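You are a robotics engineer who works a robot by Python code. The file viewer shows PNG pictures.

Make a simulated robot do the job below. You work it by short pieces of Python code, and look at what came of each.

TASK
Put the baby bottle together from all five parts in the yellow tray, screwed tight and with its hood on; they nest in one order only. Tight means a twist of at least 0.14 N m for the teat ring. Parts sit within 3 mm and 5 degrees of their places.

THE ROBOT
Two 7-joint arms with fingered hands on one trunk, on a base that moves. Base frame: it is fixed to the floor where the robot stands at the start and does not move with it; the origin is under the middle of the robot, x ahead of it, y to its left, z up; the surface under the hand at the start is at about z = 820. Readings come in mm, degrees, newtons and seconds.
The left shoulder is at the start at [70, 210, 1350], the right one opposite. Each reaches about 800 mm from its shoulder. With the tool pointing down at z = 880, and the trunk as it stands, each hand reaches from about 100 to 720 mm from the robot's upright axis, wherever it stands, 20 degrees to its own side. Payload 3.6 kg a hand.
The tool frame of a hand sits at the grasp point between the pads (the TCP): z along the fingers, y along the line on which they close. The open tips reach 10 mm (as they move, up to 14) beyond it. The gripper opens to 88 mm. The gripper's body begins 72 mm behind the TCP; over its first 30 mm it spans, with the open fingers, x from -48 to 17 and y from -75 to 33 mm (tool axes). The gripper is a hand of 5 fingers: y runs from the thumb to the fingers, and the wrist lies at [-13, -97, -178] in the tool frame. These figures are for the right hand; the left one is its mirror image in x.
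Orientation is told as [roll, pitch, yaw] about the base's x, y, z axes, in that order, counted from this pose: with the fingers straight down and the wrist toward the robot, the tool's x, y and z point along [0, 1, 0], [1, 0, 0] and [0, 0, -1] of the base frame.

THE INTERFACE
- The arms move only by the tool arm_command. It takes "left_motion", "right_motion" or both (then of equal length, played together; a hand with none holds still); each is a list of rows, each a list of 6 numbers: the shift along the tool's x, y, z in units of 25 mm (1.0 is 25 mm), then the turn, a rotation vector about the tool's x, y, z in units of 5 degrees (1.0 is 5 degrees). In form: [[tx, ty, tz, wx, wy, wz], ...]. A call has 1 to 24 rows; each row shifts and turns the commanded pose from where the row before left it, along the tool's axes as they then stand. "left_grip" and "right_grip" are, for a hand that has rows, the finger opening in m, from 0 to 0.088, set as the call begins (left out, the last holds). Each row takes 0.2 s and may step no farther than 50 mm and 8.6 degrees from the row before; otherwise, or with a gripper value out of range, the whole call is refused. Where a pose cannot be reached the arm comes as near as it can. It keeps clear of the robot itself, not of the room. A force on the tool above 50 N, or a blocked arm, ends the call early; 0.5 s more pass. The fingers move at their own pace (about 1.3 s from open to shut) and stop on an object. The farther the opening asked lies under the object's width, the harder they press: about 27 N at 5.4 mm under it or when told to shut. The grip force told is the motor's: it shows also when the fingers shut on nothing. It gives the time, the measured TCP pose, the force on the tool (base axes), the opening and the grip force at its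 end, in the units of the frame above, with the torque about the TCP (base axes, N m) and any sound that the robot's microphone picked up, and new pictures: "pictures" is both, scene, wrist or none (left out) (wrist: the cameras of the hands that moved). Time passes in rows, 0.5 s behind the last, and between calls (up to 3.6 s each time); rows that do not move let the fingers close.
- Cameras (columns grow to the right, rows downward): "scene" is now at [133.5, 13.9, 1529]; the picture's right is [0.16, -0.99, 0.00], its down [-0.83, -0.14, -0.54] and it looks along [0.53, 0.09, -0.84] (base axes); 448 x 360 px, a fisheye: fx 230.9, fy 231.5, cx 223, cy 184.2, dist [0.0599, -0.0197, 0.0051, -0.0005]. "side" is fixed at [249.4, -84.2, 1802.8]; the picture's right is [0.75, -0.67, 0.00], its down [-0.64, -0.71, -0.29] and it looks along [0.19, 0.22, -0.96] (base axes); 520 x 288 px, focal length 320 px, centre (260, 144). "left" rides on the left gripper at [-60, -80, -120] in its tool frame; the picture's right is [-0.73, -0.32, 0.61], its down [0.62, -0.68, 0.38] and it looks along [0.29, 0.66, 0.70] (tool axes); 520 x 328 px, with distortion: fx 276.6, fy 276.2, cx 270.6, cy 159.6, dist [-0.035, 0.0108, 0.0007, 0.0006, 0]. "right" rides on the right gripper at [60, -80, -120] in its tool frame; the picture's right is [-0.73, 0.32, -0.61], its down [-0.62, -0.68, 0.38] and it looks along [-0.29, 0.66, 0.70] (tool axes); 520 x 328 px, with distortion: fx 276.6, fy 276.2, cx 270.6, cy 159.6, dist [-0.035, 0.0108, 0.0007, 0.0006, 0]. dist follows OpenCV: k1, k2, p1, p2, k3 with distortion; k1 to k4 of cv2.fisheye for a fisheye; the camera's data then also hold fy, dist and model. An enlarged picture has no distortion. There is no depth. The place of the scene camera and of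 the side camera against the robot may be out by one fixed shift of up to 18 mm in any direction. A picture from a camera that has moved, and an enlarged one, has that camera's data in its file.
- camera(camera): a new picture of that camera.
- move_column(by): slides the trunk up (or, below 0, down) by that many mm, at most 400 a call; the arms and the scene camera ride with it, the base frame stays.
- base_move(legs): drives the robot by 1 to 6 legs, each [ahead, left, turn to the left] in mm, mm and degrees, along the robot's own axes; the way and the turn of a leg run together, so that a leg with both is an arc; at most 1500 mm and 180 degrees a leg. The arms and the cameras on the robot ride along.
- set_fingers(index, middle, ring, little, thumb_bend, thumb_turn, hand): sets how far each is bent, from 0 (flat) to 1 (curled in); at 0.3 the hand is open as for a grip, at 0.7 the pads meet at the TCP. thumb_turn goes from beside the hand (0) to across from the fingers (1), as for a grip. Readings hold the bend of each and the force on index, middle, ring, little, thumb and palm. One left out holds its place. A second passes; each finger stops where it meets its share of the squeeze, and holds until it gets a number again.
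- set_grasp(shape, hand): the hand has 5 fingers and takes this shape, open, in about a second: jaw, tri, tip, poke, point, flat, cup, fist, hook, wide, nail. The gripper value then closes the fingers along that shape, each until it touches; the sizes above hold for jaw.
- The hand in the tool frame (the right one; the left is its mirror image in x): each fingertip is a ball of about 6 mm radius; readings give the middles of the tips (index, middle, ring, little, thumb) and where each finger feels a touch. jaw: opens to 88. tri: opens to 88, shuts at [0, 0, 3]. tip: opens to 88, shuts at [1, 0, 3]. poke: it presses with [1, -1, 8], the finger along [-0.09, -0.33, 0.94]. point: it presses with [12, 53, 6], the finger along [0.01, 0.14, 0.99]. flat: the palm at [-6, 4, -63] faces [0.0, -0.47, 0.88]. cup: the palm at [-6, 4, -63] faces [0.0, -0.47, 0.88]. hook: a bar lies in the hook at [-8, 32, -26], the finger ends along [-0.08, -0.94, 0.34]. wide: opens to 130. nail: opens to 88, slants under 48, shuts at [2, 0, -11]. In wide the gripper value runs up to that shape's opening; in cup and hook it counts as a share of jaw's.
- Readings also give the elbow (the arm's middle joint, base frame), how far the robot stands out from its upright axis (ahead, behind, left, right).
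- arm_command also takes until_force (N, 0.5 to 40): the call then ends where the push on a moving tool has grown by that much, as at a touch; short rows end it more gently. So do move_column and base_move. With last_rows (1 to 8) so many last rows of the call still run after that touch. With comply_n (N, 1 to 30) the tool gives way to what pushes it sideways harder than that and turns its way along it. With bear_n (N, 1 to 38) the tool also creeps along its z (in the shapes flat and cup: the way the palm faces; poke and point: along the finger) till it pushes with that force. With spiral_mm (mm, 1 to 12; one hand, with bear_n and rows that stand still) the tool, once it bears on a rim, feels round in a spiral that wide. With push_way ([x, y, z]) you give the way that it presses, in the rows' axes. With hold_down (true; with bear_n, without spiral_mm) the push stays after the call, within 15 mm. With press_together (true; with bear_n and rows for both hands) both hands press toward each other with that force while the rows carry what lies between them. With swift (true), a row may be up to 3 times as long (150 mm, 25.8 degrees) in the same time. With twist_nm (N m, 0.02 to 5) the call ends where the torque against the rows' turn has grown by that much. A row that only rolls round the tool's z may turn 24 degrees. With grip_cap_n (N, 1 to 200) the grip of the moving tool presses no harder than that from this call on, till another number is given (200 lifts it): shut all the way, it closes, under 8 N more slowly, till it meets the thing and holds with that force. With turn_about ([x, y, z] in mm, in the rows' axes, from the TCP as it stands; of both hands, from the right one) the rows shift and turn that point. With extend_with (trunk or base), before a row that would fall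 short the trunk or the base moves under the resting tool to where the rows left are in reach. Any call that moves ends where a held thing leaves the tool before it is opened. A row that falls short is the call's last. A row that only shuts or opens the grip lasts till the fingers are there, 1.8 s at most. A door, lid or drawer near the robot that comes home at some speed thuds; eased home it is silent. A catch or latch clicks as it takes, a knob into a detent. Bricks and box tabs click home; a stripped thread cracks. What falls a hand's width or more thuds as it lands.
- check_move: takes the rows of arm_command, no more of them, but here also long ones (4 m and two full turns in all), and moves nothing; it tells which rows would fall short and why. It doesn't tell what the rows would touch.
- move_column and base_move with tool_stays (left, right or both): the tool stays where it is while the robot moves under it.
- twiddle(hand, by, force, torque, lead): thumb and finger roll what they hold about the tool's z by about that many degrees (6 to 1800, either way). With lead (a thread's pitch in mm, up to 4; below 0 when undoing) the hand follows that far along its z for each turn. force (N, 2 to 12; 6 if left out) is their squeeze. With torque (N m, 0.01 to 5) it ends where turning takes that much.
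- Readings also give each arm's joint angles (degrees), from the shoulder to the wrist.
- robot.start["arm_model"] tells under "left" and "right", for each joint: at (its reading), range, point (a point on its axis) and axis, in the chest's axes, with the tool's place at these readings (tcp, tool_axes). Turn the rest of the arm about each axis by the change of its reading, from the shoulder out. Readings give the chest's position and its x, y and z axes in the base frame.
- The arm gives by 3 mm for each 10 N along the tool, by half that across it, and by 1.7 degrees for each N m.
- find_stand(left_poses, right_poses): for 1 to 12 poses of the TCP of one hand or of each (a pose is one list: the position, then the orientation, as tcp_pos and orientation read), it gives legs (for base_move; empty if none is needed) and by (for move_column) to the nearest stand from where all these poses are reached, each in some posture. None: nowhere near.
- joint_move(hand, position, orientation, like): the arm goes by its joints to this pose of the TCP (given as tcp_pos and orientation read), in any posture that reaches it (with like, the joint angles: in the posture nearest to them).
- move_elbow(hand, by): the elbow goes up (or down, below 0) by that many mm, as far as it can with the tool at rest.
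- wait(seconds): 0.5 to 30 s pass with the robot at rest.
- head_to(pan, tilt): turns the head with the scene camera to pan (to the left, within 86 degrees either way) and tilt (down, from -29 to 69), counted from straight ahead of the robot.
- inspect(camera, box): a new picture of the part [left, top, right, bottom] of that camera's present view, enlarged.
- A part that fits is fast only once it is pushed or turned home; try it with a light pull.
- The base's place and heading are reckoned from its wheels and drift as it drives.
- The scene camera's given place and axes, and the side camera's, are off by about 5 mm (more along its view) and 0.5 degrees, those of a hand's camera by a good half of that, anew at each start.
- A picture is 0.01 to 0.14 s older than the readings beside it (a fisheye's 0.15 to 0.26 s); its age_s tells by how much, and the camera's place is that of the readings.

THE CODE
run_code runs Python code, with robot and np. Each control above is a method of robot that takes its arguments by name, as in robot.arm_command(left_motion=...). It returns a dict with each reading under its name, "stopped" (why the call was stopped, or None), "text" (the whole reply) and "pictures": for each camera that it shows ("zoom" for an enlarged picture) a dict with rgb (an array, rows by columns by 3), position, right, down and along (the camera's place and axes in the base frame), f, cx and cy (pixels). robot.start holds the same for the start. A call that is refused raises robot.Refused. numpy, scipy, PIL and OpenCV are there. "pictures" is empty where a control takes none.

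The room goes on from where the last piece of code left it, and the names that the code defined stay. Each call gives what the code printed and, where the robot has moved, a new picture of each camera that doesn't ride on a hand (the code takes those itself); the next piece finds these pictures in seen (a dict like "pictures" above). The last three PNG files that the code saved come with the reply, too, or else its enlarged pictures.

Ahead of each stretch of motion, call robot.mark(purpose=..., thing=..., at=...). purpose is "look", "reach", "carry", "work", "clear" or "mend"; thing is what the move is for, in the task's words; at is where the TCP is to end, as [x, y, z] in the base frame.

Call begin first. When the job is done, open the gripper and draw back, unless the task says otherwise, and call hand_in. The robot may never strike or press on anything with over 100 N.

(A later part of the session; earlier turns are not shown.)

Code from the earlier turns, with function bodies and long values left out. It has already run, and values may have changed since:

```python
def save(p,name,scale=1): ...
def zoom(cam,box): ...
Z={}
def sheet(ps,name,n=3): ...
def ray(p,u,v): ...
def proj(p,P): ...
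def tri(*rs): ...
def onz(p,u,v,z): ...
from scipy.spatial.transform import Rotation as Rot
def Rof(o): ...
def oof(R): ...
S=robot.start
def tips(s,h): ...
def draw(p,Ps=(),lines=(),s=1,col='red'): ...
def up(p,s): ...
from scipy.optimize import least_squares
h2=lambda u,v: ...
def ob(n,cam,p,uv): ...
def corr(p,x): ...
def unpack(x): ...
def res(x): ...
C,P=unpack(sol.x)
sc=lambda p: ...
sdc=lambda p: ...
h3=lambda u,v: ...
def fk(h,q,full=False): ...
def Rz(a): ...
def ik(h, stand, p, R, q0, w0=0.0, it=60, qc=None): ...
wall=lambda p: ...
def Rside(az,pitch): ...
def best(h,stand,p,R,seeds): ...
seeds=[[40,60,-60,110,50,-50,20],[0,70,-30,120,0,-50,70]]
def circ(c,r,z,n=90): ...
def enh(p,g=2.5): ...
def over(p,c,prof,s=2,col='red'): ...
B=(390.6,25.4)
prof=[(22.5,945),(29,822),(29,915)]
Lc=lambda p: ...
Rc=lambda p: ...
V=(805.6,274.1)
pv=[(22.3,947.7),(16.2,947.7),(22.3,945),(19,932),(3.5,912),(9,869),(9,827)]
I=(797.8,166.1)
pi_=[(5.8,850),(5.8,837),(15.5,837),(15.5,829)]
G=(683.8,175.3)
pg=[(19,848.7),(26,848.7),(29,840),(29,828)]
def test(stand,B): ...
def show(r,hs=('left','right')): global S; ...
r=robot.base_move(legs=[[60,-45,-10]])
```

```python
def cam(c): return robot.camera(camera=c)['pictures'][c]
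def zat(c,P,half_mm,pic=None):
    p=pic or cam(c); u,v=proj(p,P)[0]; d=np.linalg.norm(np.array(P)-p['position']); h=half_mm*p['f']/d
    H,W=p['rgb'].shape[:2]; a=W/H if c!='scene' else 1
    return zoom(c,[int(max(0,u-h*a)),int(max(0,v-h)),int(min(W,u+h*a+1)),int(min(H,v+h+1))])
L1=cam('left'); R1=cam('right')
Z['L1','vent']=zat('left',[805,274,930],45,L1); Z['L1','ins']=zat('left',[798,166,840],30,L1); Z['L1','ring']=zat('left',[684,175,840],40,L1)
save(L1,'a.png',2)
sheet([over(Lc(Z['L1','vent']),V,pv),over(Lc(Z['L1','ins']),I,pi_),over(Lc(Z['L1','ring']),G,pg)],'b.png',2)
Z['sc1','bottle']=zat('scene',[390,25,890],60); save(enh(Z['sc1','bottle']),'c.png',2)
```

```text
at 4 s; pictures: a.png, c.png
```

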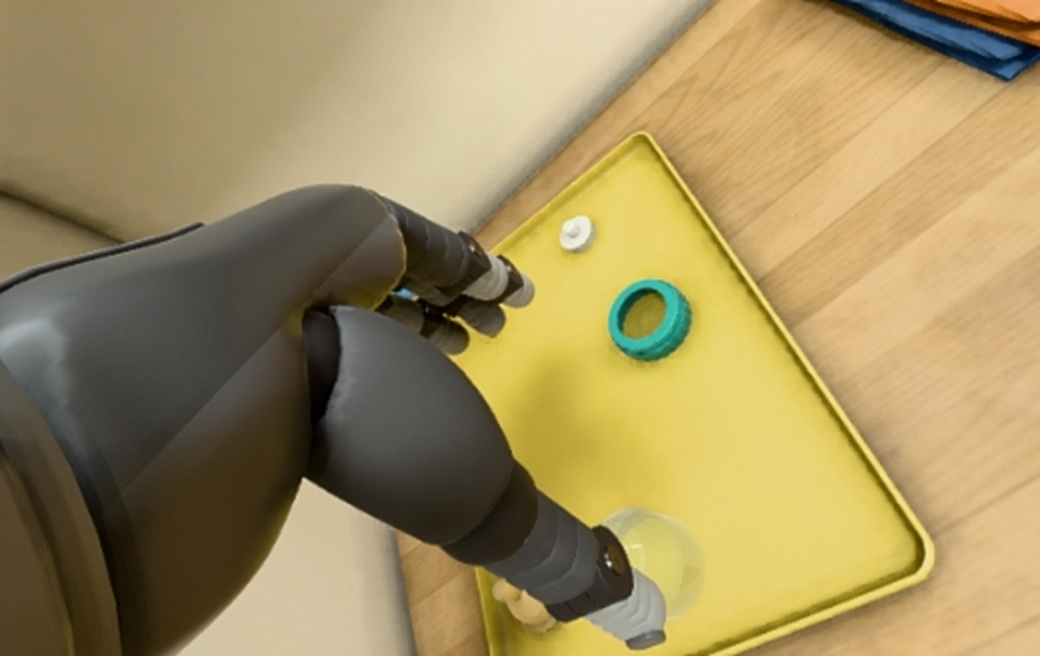

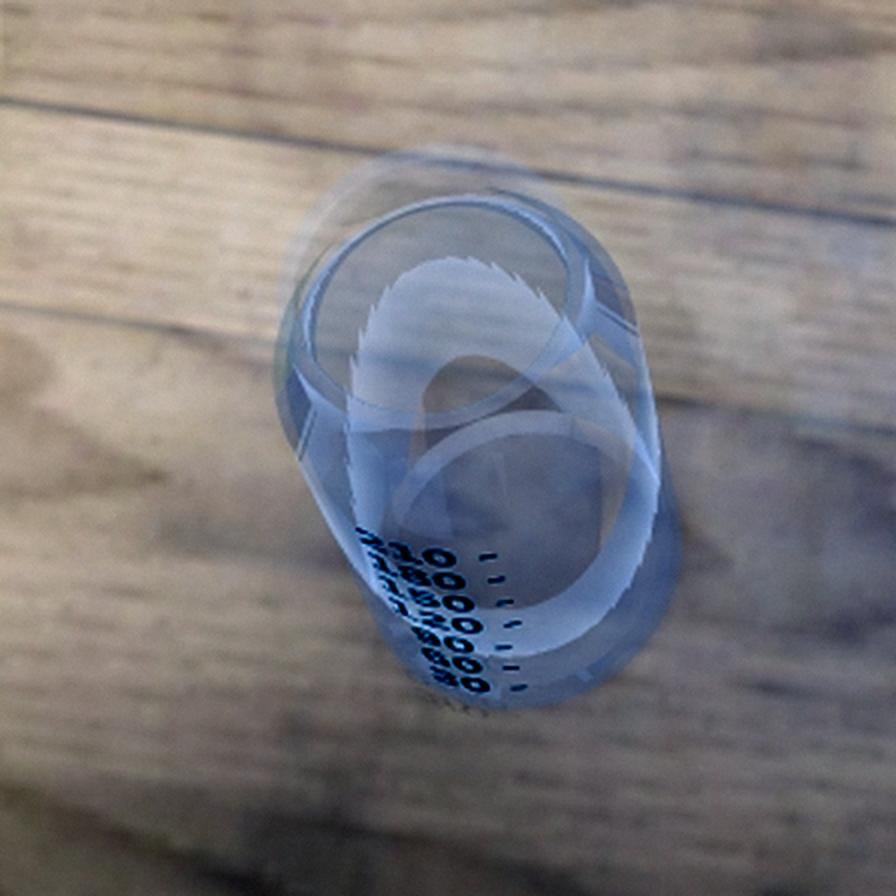

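View /workdir/runs/start0/b.png

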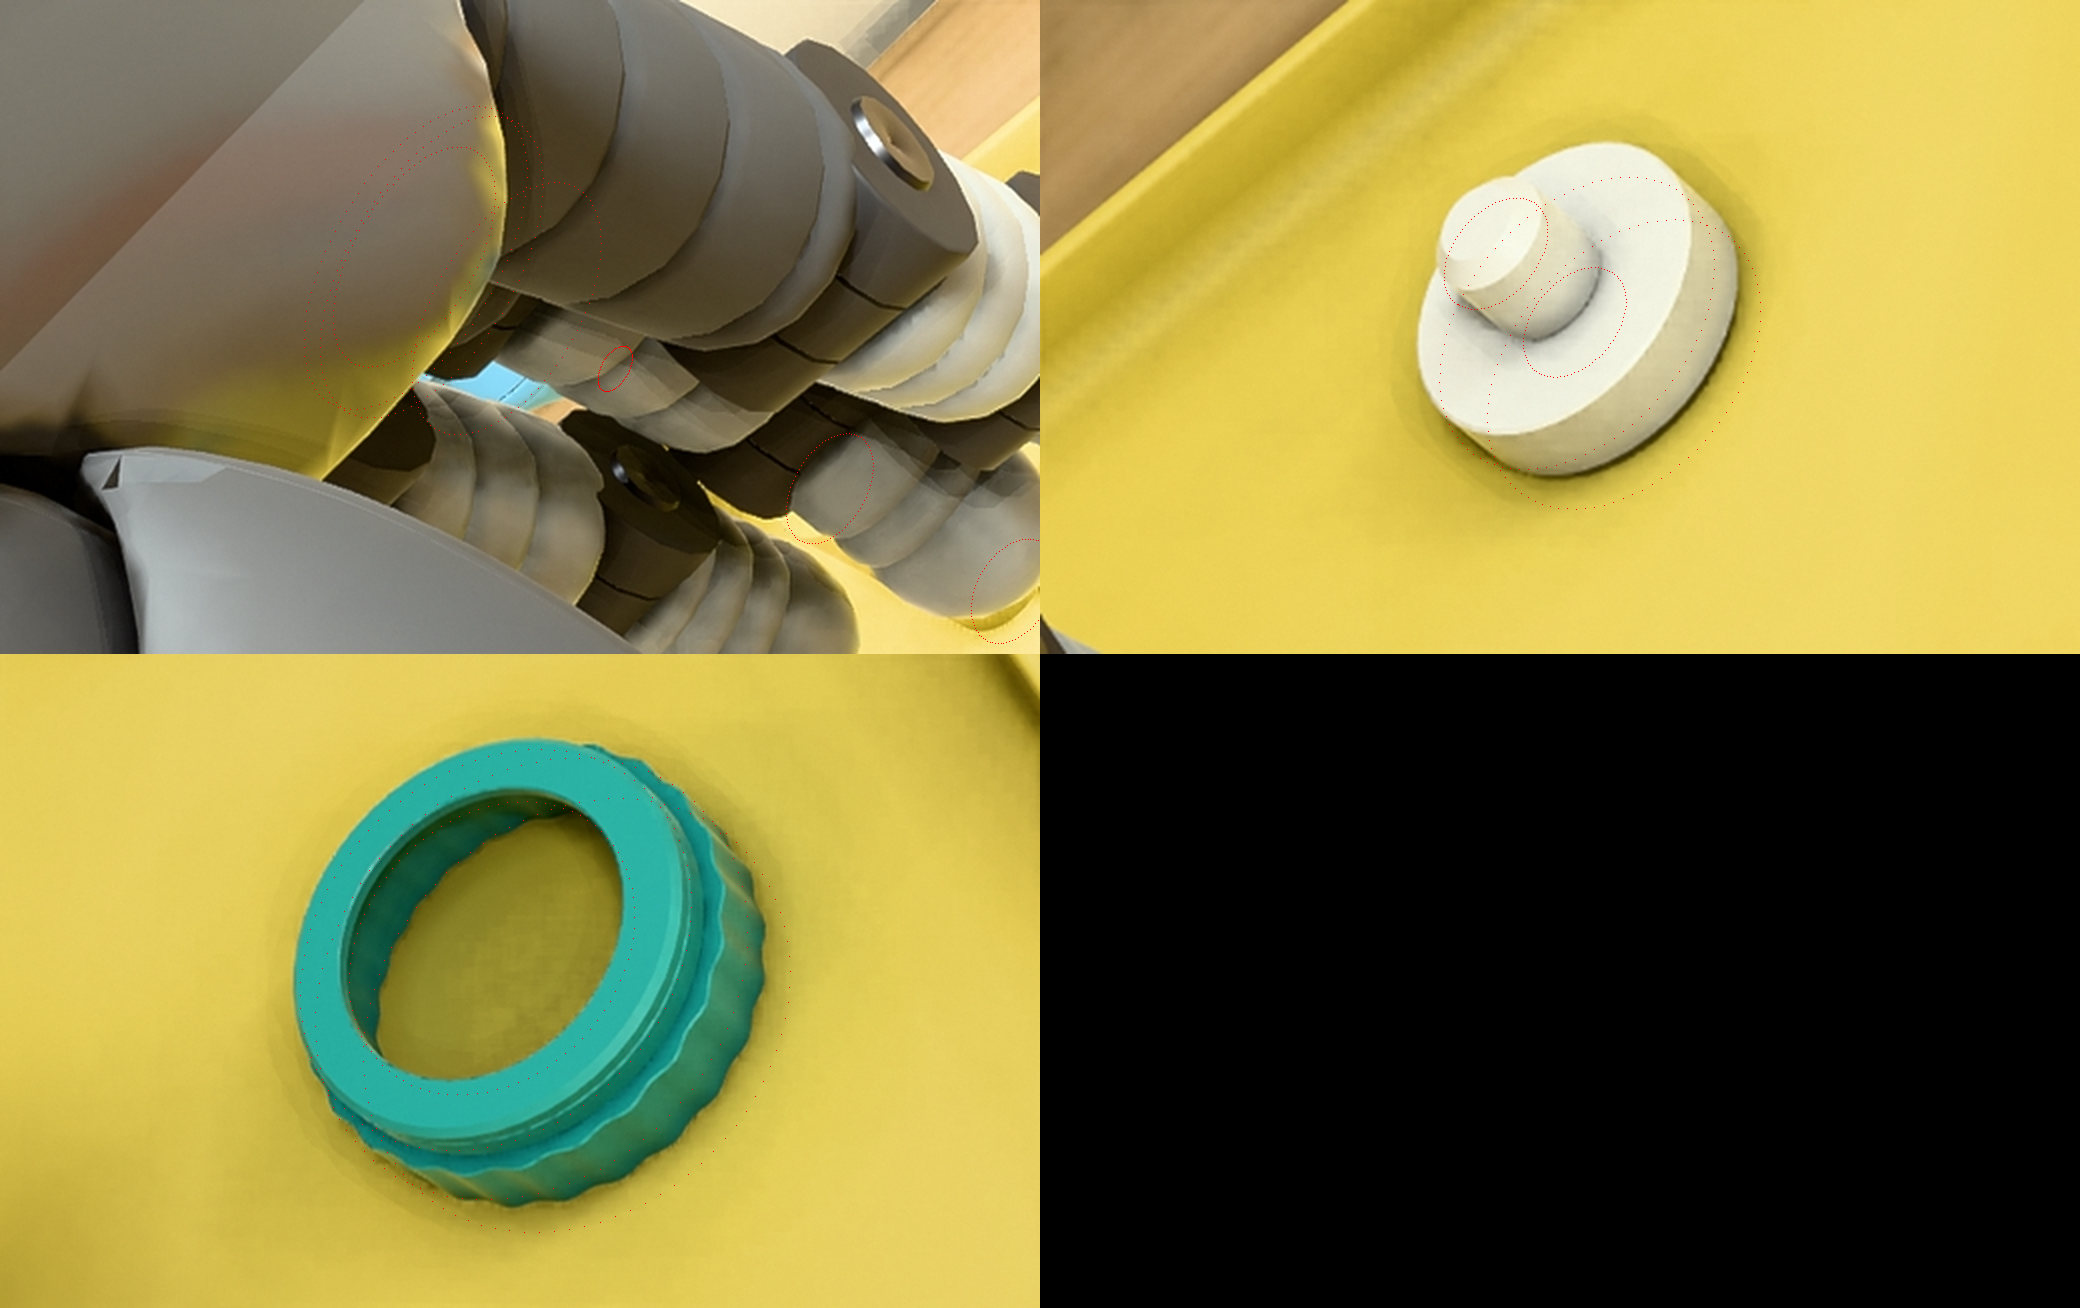

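```python
from scipy.interpolate import CubicSpline, PchipInterpolator
from scipy.spatial.transform import Slerp
def pose(h,s=None):
    s=s or S; return np.array(s[h+'_tcp_pos'],float),Rof(s[h+'_orientation'])
def path(h,wps,n=None,v=40,w=7.0,ease=True,start=None):
    """wps: list of (pos,R); smooth path from the present pose"""
    p0,Rr=start or pose(h); Ps=np.array([p0]+[np.array(a,float) for a,_ in wps]); Rs=Rot.from_matrix([Rr]+[b for _,b in wps])
    seg=[max(np.linalg.norm(Ps[i+1]-Ps[i])/v,np.degrees((Rs[i].inv()*Rs[i+1]).magnitude())/w,1e-3) for i in range(len(wps))]
    t=np.r_[0,np.cumsum(seg)]; T=t[-1]
    if n is None: n=int(np.ceil(T))+(2 if ease and T>1.5 else 0); n=max(n,1)
    wt=np.ones(n)
    if ease and n>=5: wt[[0,-1]]=0.35; wt[[1,-2]]=0.75
    elif ease and n>=3: wt[[0,-1]]=0.6
    s=np.minimum(np.cumsum(wt)/wt.sum()*T,T)
    pp=PchipInterpolator(t,Ps)(s); RR=Slerp(t,Rs)(s).as_matrix()
    rows=[]; pc,Rc_=p0,Rr
    for p_,R_ in zip(pp,RR):
        rows.append([float(x) for x in np.r_[Rc_.T@(p_-pc)/25,np.degrees(Rot.from_matrix(Rc_.T@R_).as_rotvec())/5]]); pc,Rc_=p_,R_
    return rows
def down(y): return Rof([0,0,y])
RB=Rside(80,15); Bp=np.array([390.5,25,885.])
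rr=path('right',[(Bp-RB[:,2]*130+[10,0,30],Rot.from_rotvec(Rot.from_matrix(RB@pose('right')[1].T).as_rotvec()*0.82).as_matrix()@pose('right')[1]),(Bp-RB[:,2]*62,RB)])
ll=path('left',[([805.6,274.1,995],down(0))],n=len(rr))
print(len(rr),np.abs(np.array(rr)).max(0))
print(robot.check_move(left_motion=ll,right_motion=rr)['text'])
```

```text
13 [0.4 1.  1.4 0.  1.4 0. ]
right hand would fall short: row 5, 6, 7 (row 5: joint 4 at its end (1 is at the shoulder); short by 18.0 mm and 4.0 degrees; another posture of the arm reaches the last pose; with extend_with the robot looks for a place from which the rows are in reach)
left fingertips at the last pose, as now bent (base frame): [[853.0, 268.0, 995.0], [854.0, 282.0, 994.0], [854.0, 296.0, 997.0], [852.0, 309.0, 1013.0], [754.0, 274.0, 996.0]]
right fingertips at the last pose, as now bent (base frame): [[428.0, -39.0, 905.0], [429.0, -42.0, 892.0], [427.0, -49.0, 879.0], [422.0, -67.0, 870.0], [330.0, -25.0, 900.0]]
at 4 s; pictures: scene, side
```

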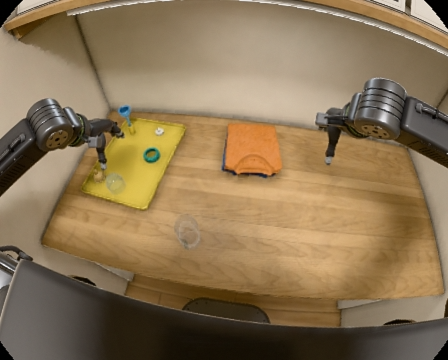

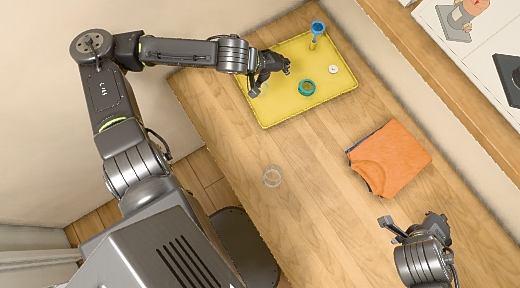

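```python
def Rmix(A,B_,f): return Rot.from_rotvec(Rot.from_matrix(B_@A.T).as_rotvec()*f).as_matrix()@A
Rr0=pose('right')[1]
rr=path('right',[([480,-205,965],Rmix(Rr0,RB,0.45)),(Bp-RB[:,2]*125+[25,-4,0],Rmix(Rr0,RB,0.85)),(Bp-RB[:,2]*62,RB)])
ll=path('left',[([805.6,274.1,995],down(0))],n=len(rr))
print(len(rr),np.abs(np.array(rr)).max(0))
print(robot.check_move(left_motion=ll,right_motion=rr)['text'])
```

```text
13 [0.4 1.1 1.2 0.  1.4 0. ]
every row is in reach
left fingertips at the last pose, as now bent (base frame): [[853.0, 268.0, 995.0], [854.0, 282.0, 994.0], [854.0, 296.0, 997.0], [852.0, 309.0, 1013.0], [754.0, 274.0, 996.0]]
right fingertips at the last pose, as now bent (base frame): [[428.0, -39.0, 905.0], [429.0, -42.0, 892.0], [427.0, -49.0, 879.0], [422.0, -67.0, 871.0], [330.0, -24.0, 900.0]]
at 4 s; pictures: scene, side
```

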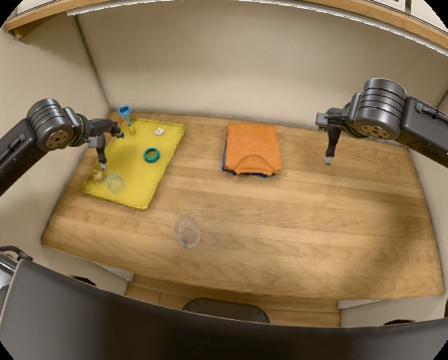

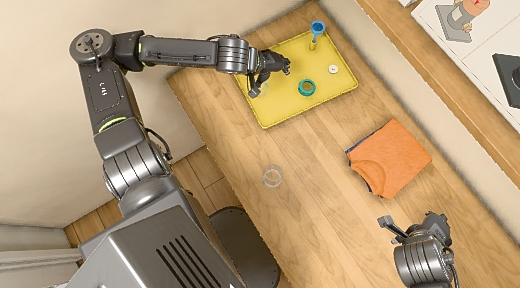

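```python
robot.mark(purpose='reach',thing='vent tube (left) and bottle (right)',at=[806,274,952])
r=robot.set_grasp(shape='tri',hand='left'); print(r['left_fingertips'])
r=robot.arm_command(left_motion=ll,right_motion=rr,left_grip=0.064,right_grip=0.088,pictures='wrist'); show(r); print(r['left_fingertips'],r['chest position'])
L2=cam('left'); R2=cam('right'); save(L2,'a.png',2); save(R2,'b.png',2)
```

```text
[[-6.8, 48.6, 1.8], [7.0, 49.5, 3.8], [21.3, -6.1, -44.0], [31.7, -8.5, -47.7], [-0.7, -50.3, 1.5]]
t 8.9 stopped: None
left [804.2, 273.1, 995.1] [0.1, -0.1, -0.2] F [-0.5, -0.8, 0.4] T [0.0, 0.02, 0.02] gap 62.0 gf 0.1 ff [0.0, 0.0, 0.1, 0.0, 0.0, 0.0] 
   q [59.3, 40.2, -31.8, 50.6, 45.2, -63.4, 4.8] elbow [413.3, 288.9, 1143.2] wall 224
right [380.1, -32.6, 901.1] [75.0, -0.2, -10.2] F [-0.4, -0.9, -0.1] T [-0.02, 0.0, 0.01] gap 87.5 gf 0.0 ff [0.1, 0.0, 0.0, 0.0, 0.1, 0.0] 
   q [6.1, 36.2, -67.7, 117.8, -46.2, -19.1, 147.9] elbow [99.0, -430.9, 984.0] 
[[-6.9, 38.4, 3.0], [7.5, 37.2, 3.3], [20.3, -6.2, -45.4], [30.8, -7.4, -52.5], [-0.2, -38.9, 2.4]] [58.0, -50.3, 1243.2]
at 9 s; pictures: scene, side, a.png, b.png
```

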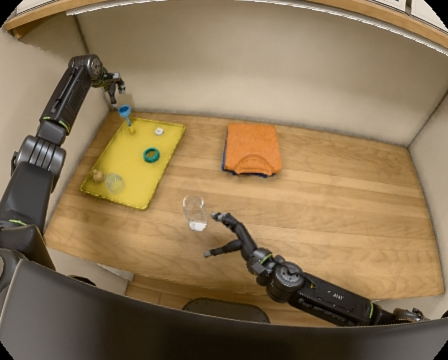

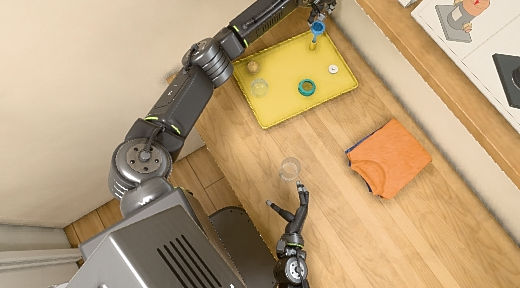

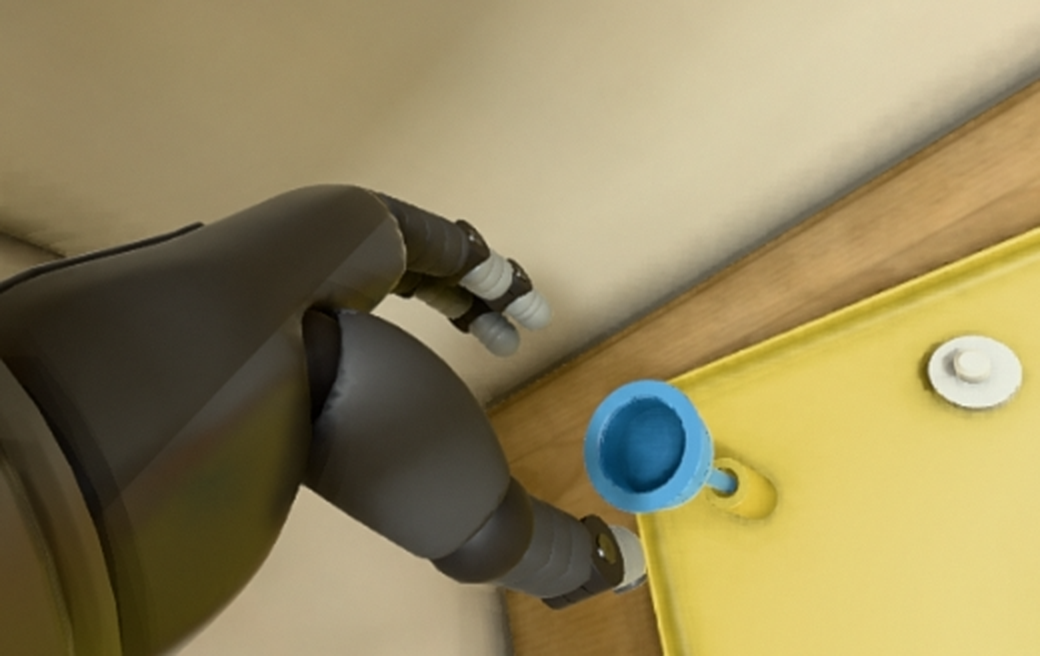

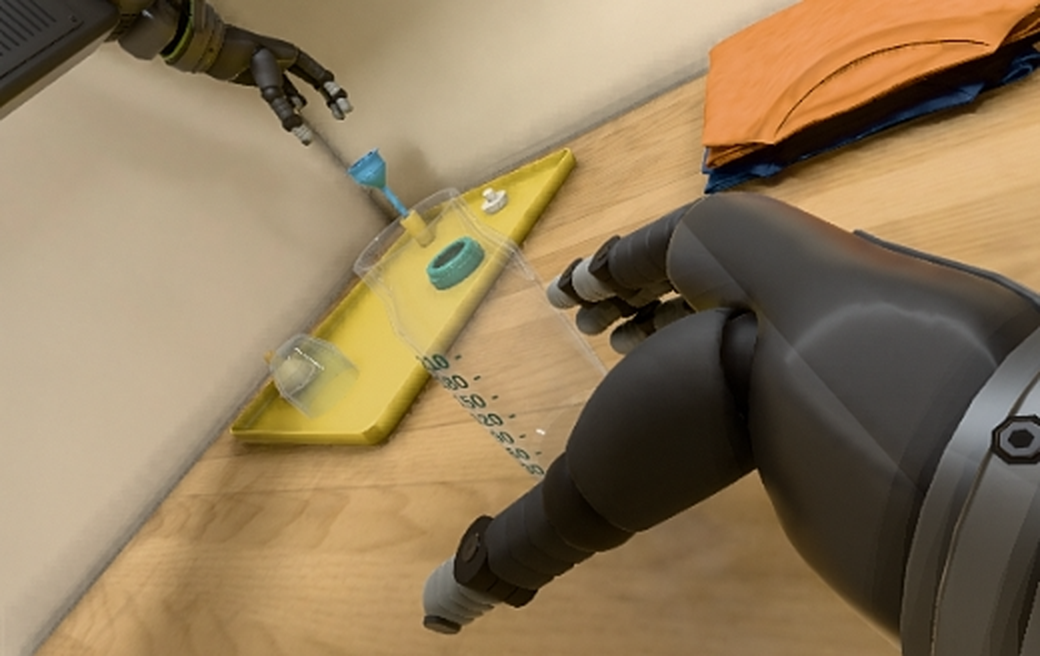

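```python
print(r['text'])
SC2=cam('scene'); SD2=cam('side')
Z['sc2','bottle']=zoom('scene',[165,185,235,255]); Z['sd2','bottle']=zoom('side',[250,145,330,215]); Z['R2','bottle']=zoom('right',[130,80,370,260])
sheet([up(enh(Z['sc2','bottle'],1.8),2),up(enh(Z['sd2','bottle'],1.8),2)],'a.png',2); save(enh(Z['R2','bottle'],1.8),'b.png',2)
save(r['pictures']['right'],'c.png',2)
```

```text
time_s: 8.9
left_tcp_pos: [804.2, 273.1, 995.1]
left_orientation: [0.1, -0.1, -0.2]
left_force: [-0.5, -0.8, 0.4]
left_wrist_torque: [0.0, 0.02, 0.02]
left_finger_gap: 62.0
left_gripper_force: 0.1
left_shape: tri
left_bend: [0.41, 0.41, 0.95, 0.96, 0.42, 0.99]
left_finger forces: [0.0, 0.0, 0.1, 0.0, 0.0, 0.0]
left_fingertips: [[-6.9, 38.4, 3.0], [7.5, 37.2, 3.3], [20.3, -6.2, -45.4], [30.8, -7.4, -52.5], [-0.2, -38.9, 2.4]]
left_joint angles: [59.3, 40.2, -31.8, 50.6, 45.2, -63.4, 4.8]
left_elbow: [413.3, 288.9, 1143.2]
right_tcp_pos: [380.1, -32.6, 901.1]
right_orientation: [75.0, -0.2, -10.2]
right_force: [-0.4, -0.9, -0.1]
right_wrist_torque: [-0.02, 0.0, 0.01]
right_finger_gap: 87.5
right_gripper_force: 0.0
right_shape: jaw
right_bend: [0.3, 0.3, 0.3, 0.3, 0.3, 0.97]
right_finger forces: [0.1, 0.0, 0.0, 0.0, 0.1, 0.0]
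right_fingertips: [[4.7, 49.5, 1.7], [-9.1, 50.1, 3.0], [-22.7, 50.6, 0.3], [-36.4, 47.7, -15.7], [0.7, -49.8, 0.8]]
right_joint angles: [6.1, 36.2, -67.7, 117.8, -46.2, -19.1, 147.9]
right_elbow: [99.0, -430.9, 984.0]
left joints allow a turn about the tool's z of: [30.0, -70.0]
right joints allow a turn about the tool's z of: [130.0, -10.0]
trunk travel left (down, up): [-781.0, 159.0]
robot x, y, heading: [55.8, -51.9, -10.2]
stands out: [739.0, 267.0, 507.0, 439.0]
chest position: [58.0, -50.3, 1243.2]
chest axes: [[0.9838, -0.1794, -0.0023], [0.1794, 0.9838, -0.0008], [0.0024, 0.0004, 1.0]]
head pan, tilt: [9.2, 57.3]
at 9 s; pictures: b.png, c.png
```

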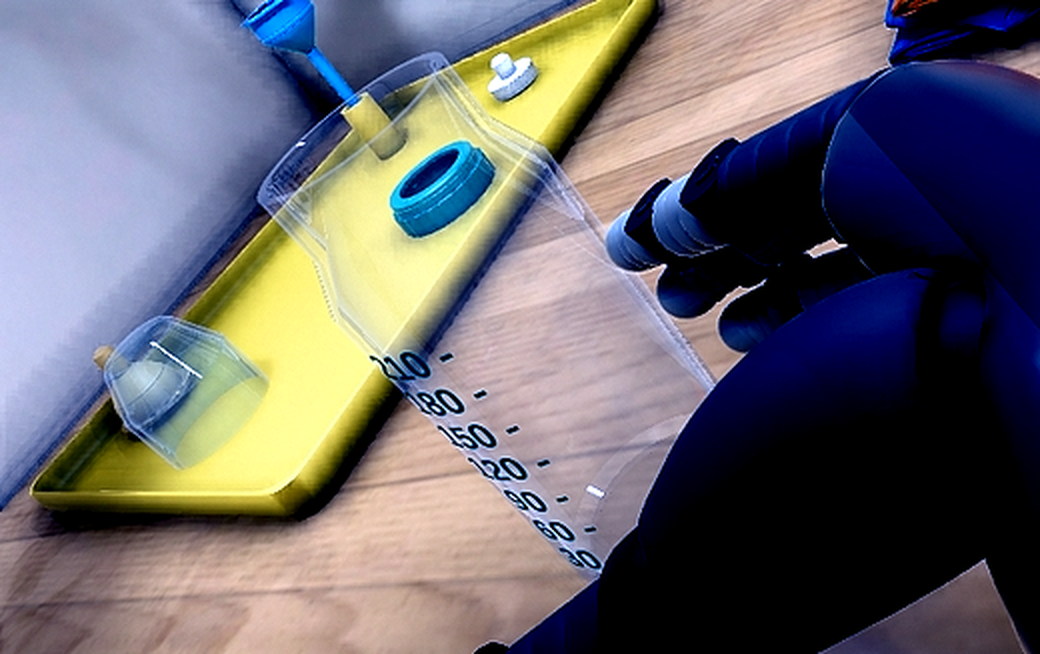

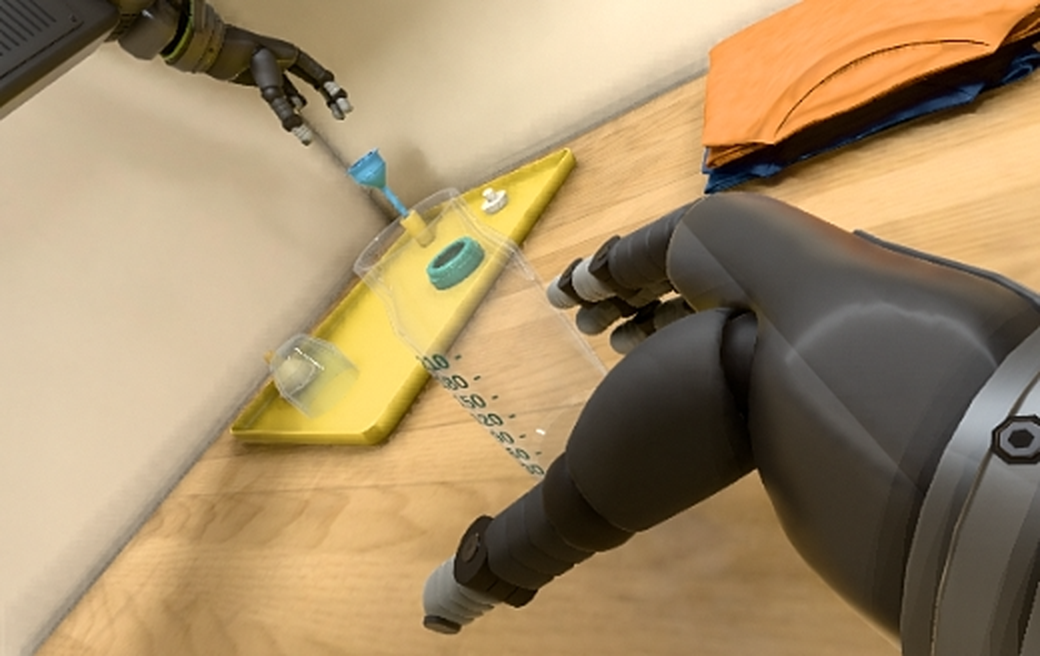

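View /workdir/runs/start0/a.png

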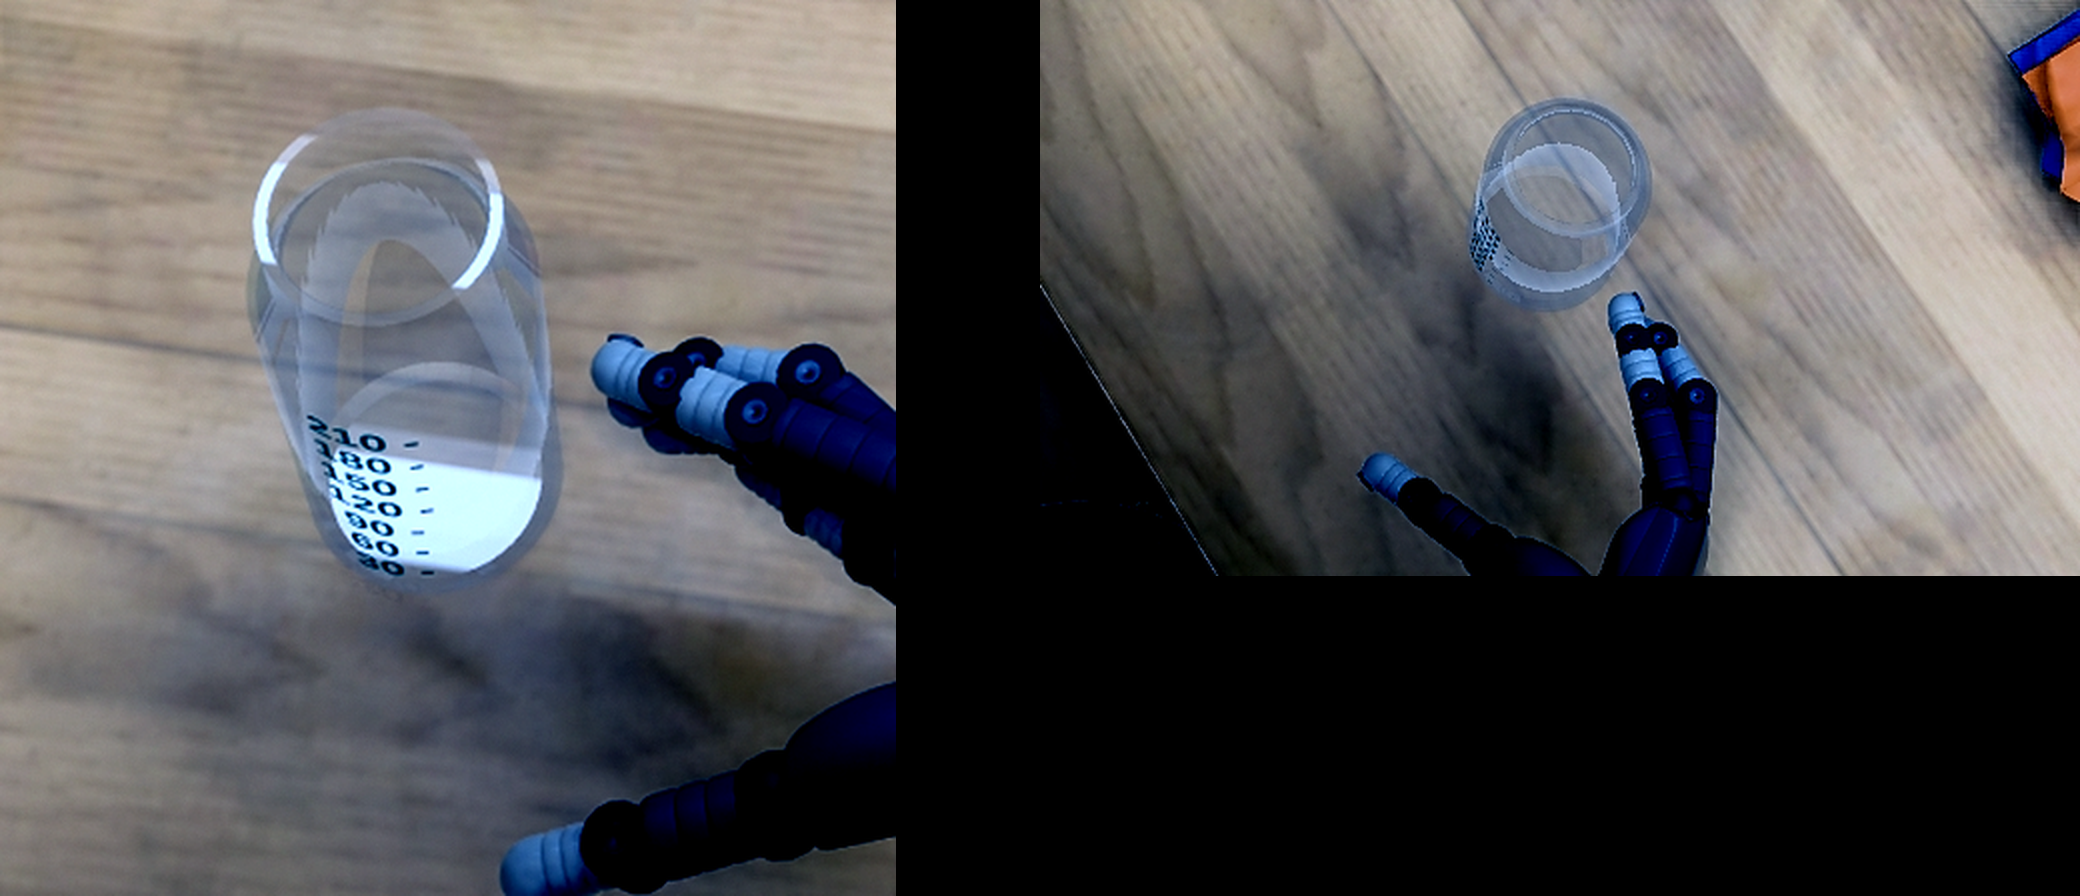

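```python
def circfit(views,x0,free,sig=None):
    """views: list of (pic,[pixels]); horizontal circle x,y,z,r"""
    x0=np.array(x0,float); idx=[i for i,f in enumerate(free) if f]
    def res(y):
        x=x0.copy(); x[idx]=y; r=[]
        for p,px in views:
            c=proj(p,circ(x,x[3],x[2],720)); d=np.linalg.norm(x[:3]-p['position'])
            for uv in px:
                i=np.argmin(((c-uv)**2).sum(1)); t=c[(i+1)%720]-c[i-1]; t/=np.linalg.norm(t); e=np.array(uv)-c[i]
                r.append((t[0]*e[1]-t[1]*e[0])*d/p['f'])
        return np.array(r)
    s=least_squares(res,x0[idx],diff_step=1e-5); x=x0.copy(); x[idx]=s.x; return x,np.sqrt(np.mean(s.fun**2))
H2=lambda L_,ox=0,oy=0:[h2(u-ox,v-oy) for u,v in L_]
rimR=H2([(259,200),(265,178),(300,135),(350,93),(400,63),(432,52),(446,62)])
rimS=H2([(253,222),(262,185),(300,138),(380,107),(450,125),(500,195),(497,250),(463,288),(263,263)])
print(circfit([(Rc(Z['R2','bottle']),rimR),(sc(Z['sc2','bottle']),rimS)],[445,10,957,22],[1,1,1,1]))
print(circfit([(Z['R2','bottle'],rimR),(sc(Z['sc2','bottle']),rimS)],[445,10,957,22],[1,1,1,1]))
Z['L2','vent']=zat('left',[805,274,940],32,L2); Z['L2','ins']=zat('left',[798,166,840],28,L2); Z['R2','vent']=zat('right',[805,274,940],75,R2); Z['R2','tray']=zoom('right',[200,70,295,150]); Z['R2','hood']=zoom('right',[110,155,200,220])
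sheet([up(Z['L2','vent'],2),up(Z['L2','ins'],2)],'a.png',1); sheet([up(Z['R2','vent'],2),up(Z['R2','tray'],2)],'b.png',1); save(Z['R2','hood'],'c.png',2)
```

```text
(array([443.1,   5.7, 949.6,  23.4]), np.float64(0.41903514089313887))
(array([444. ,   5.6, 948.6,  23.4]), np.float64(0.5404269008359427))
at 9 s; pictures: a.png, b.png, c.png
```

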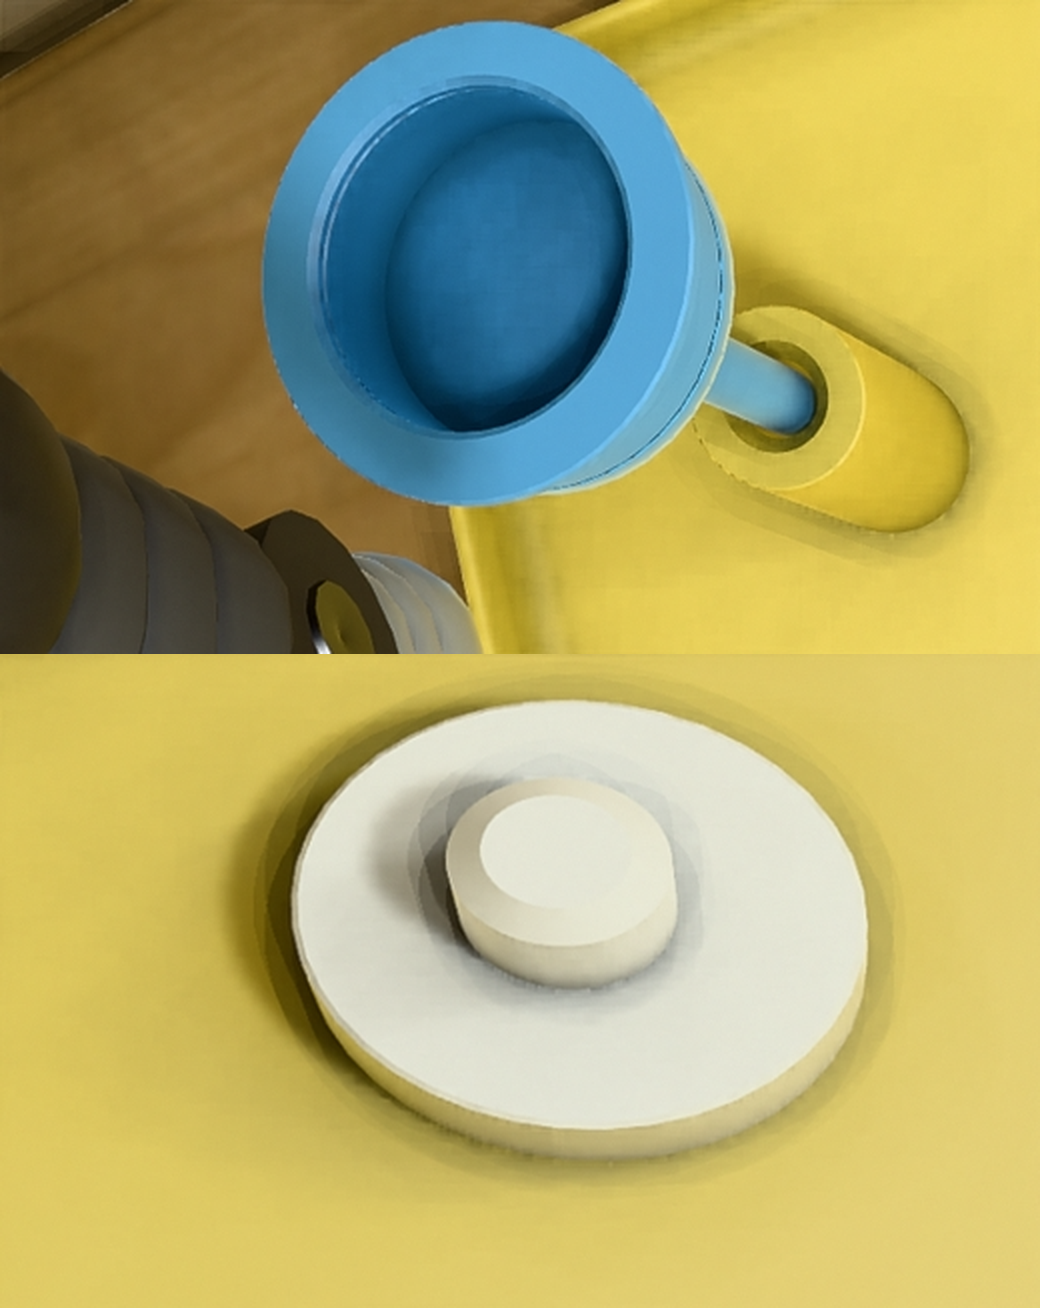

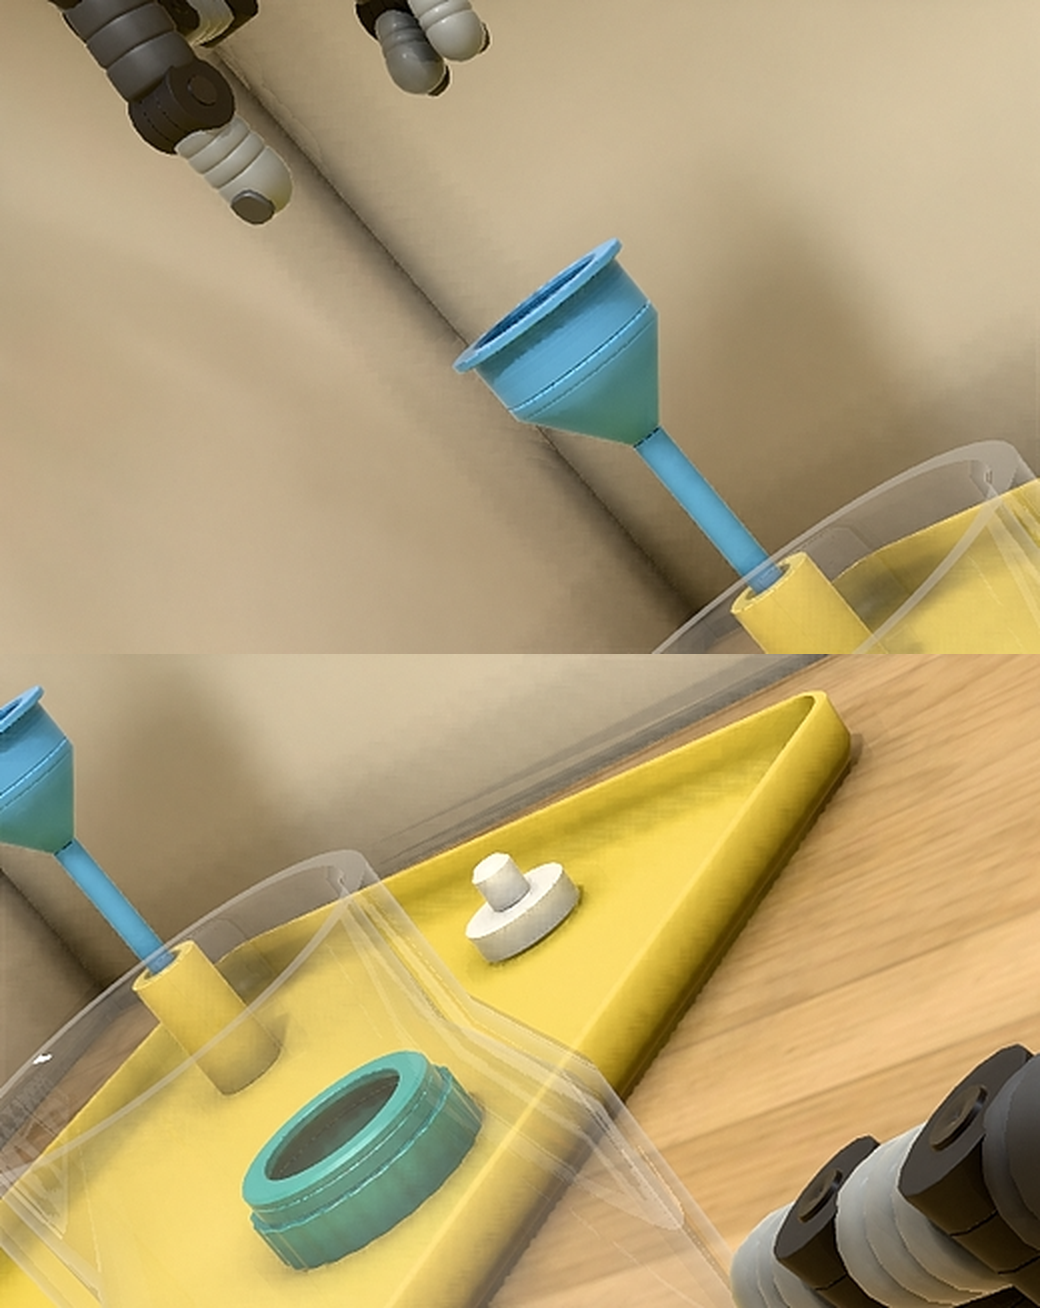

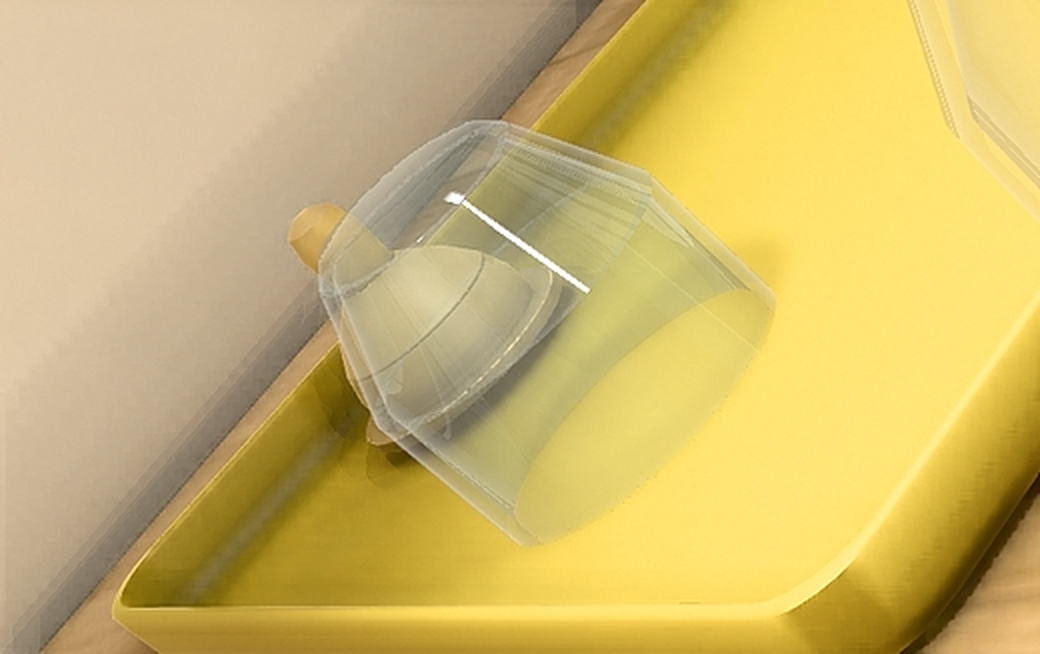

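```python
Z['L2','tips']=zoom('left',[225,130,305,185]); Z['R2','tips']=zoom('right',[255,120,340,180]); Z['R2','th']=zoom('right',[190,265,270,325]); Z['L2','th']=zoom('left',[270,250,350,305])
Z['sc2','lh']=zoom('scene',[100,70,145,125]); Z['sd2','lh']=zoom('side',[295,0,350,50])
S2=S
def balls(p,Ps,r=6.5,s=2,col='red'):
    ls=[]
    for P_ in Ps:
        d=P_-p['position']; d/=np.linalg.norm(d); a=np.cross(d,[0.1,0.2,1]); a/=np.linalg.norm(a); b=np.cross(d,a); t=np.linspace(0,6.283,120)
        ls.append(P_+r*(np.outer(np.cos(t),a)+np.outer(np.sin(t),b)))
    return draw(p,Ps,ls,s,col)
tl=tips(S,'left'); tr=tips(S,'right')
sheet([balls(Z['L2','tips'],tl[:2]),balls(Z['L2','th'],tl[4:]),balls(Z['R2','tips'],tr[:3]),balls(Z['R2','th'],tr[4:])],'a.png',2)
sheet([balls(Z['R2','vent'],tl[[0,1,4]]),balls(sc(Z['sc2','lh']),tl[[0,1,4]]),balls(sdc(Z['sd2','lh']),tl[[0,1,4]])],'b.png',2)
```

```text
at 9 s; pictures: none, as the robot has not moved
```

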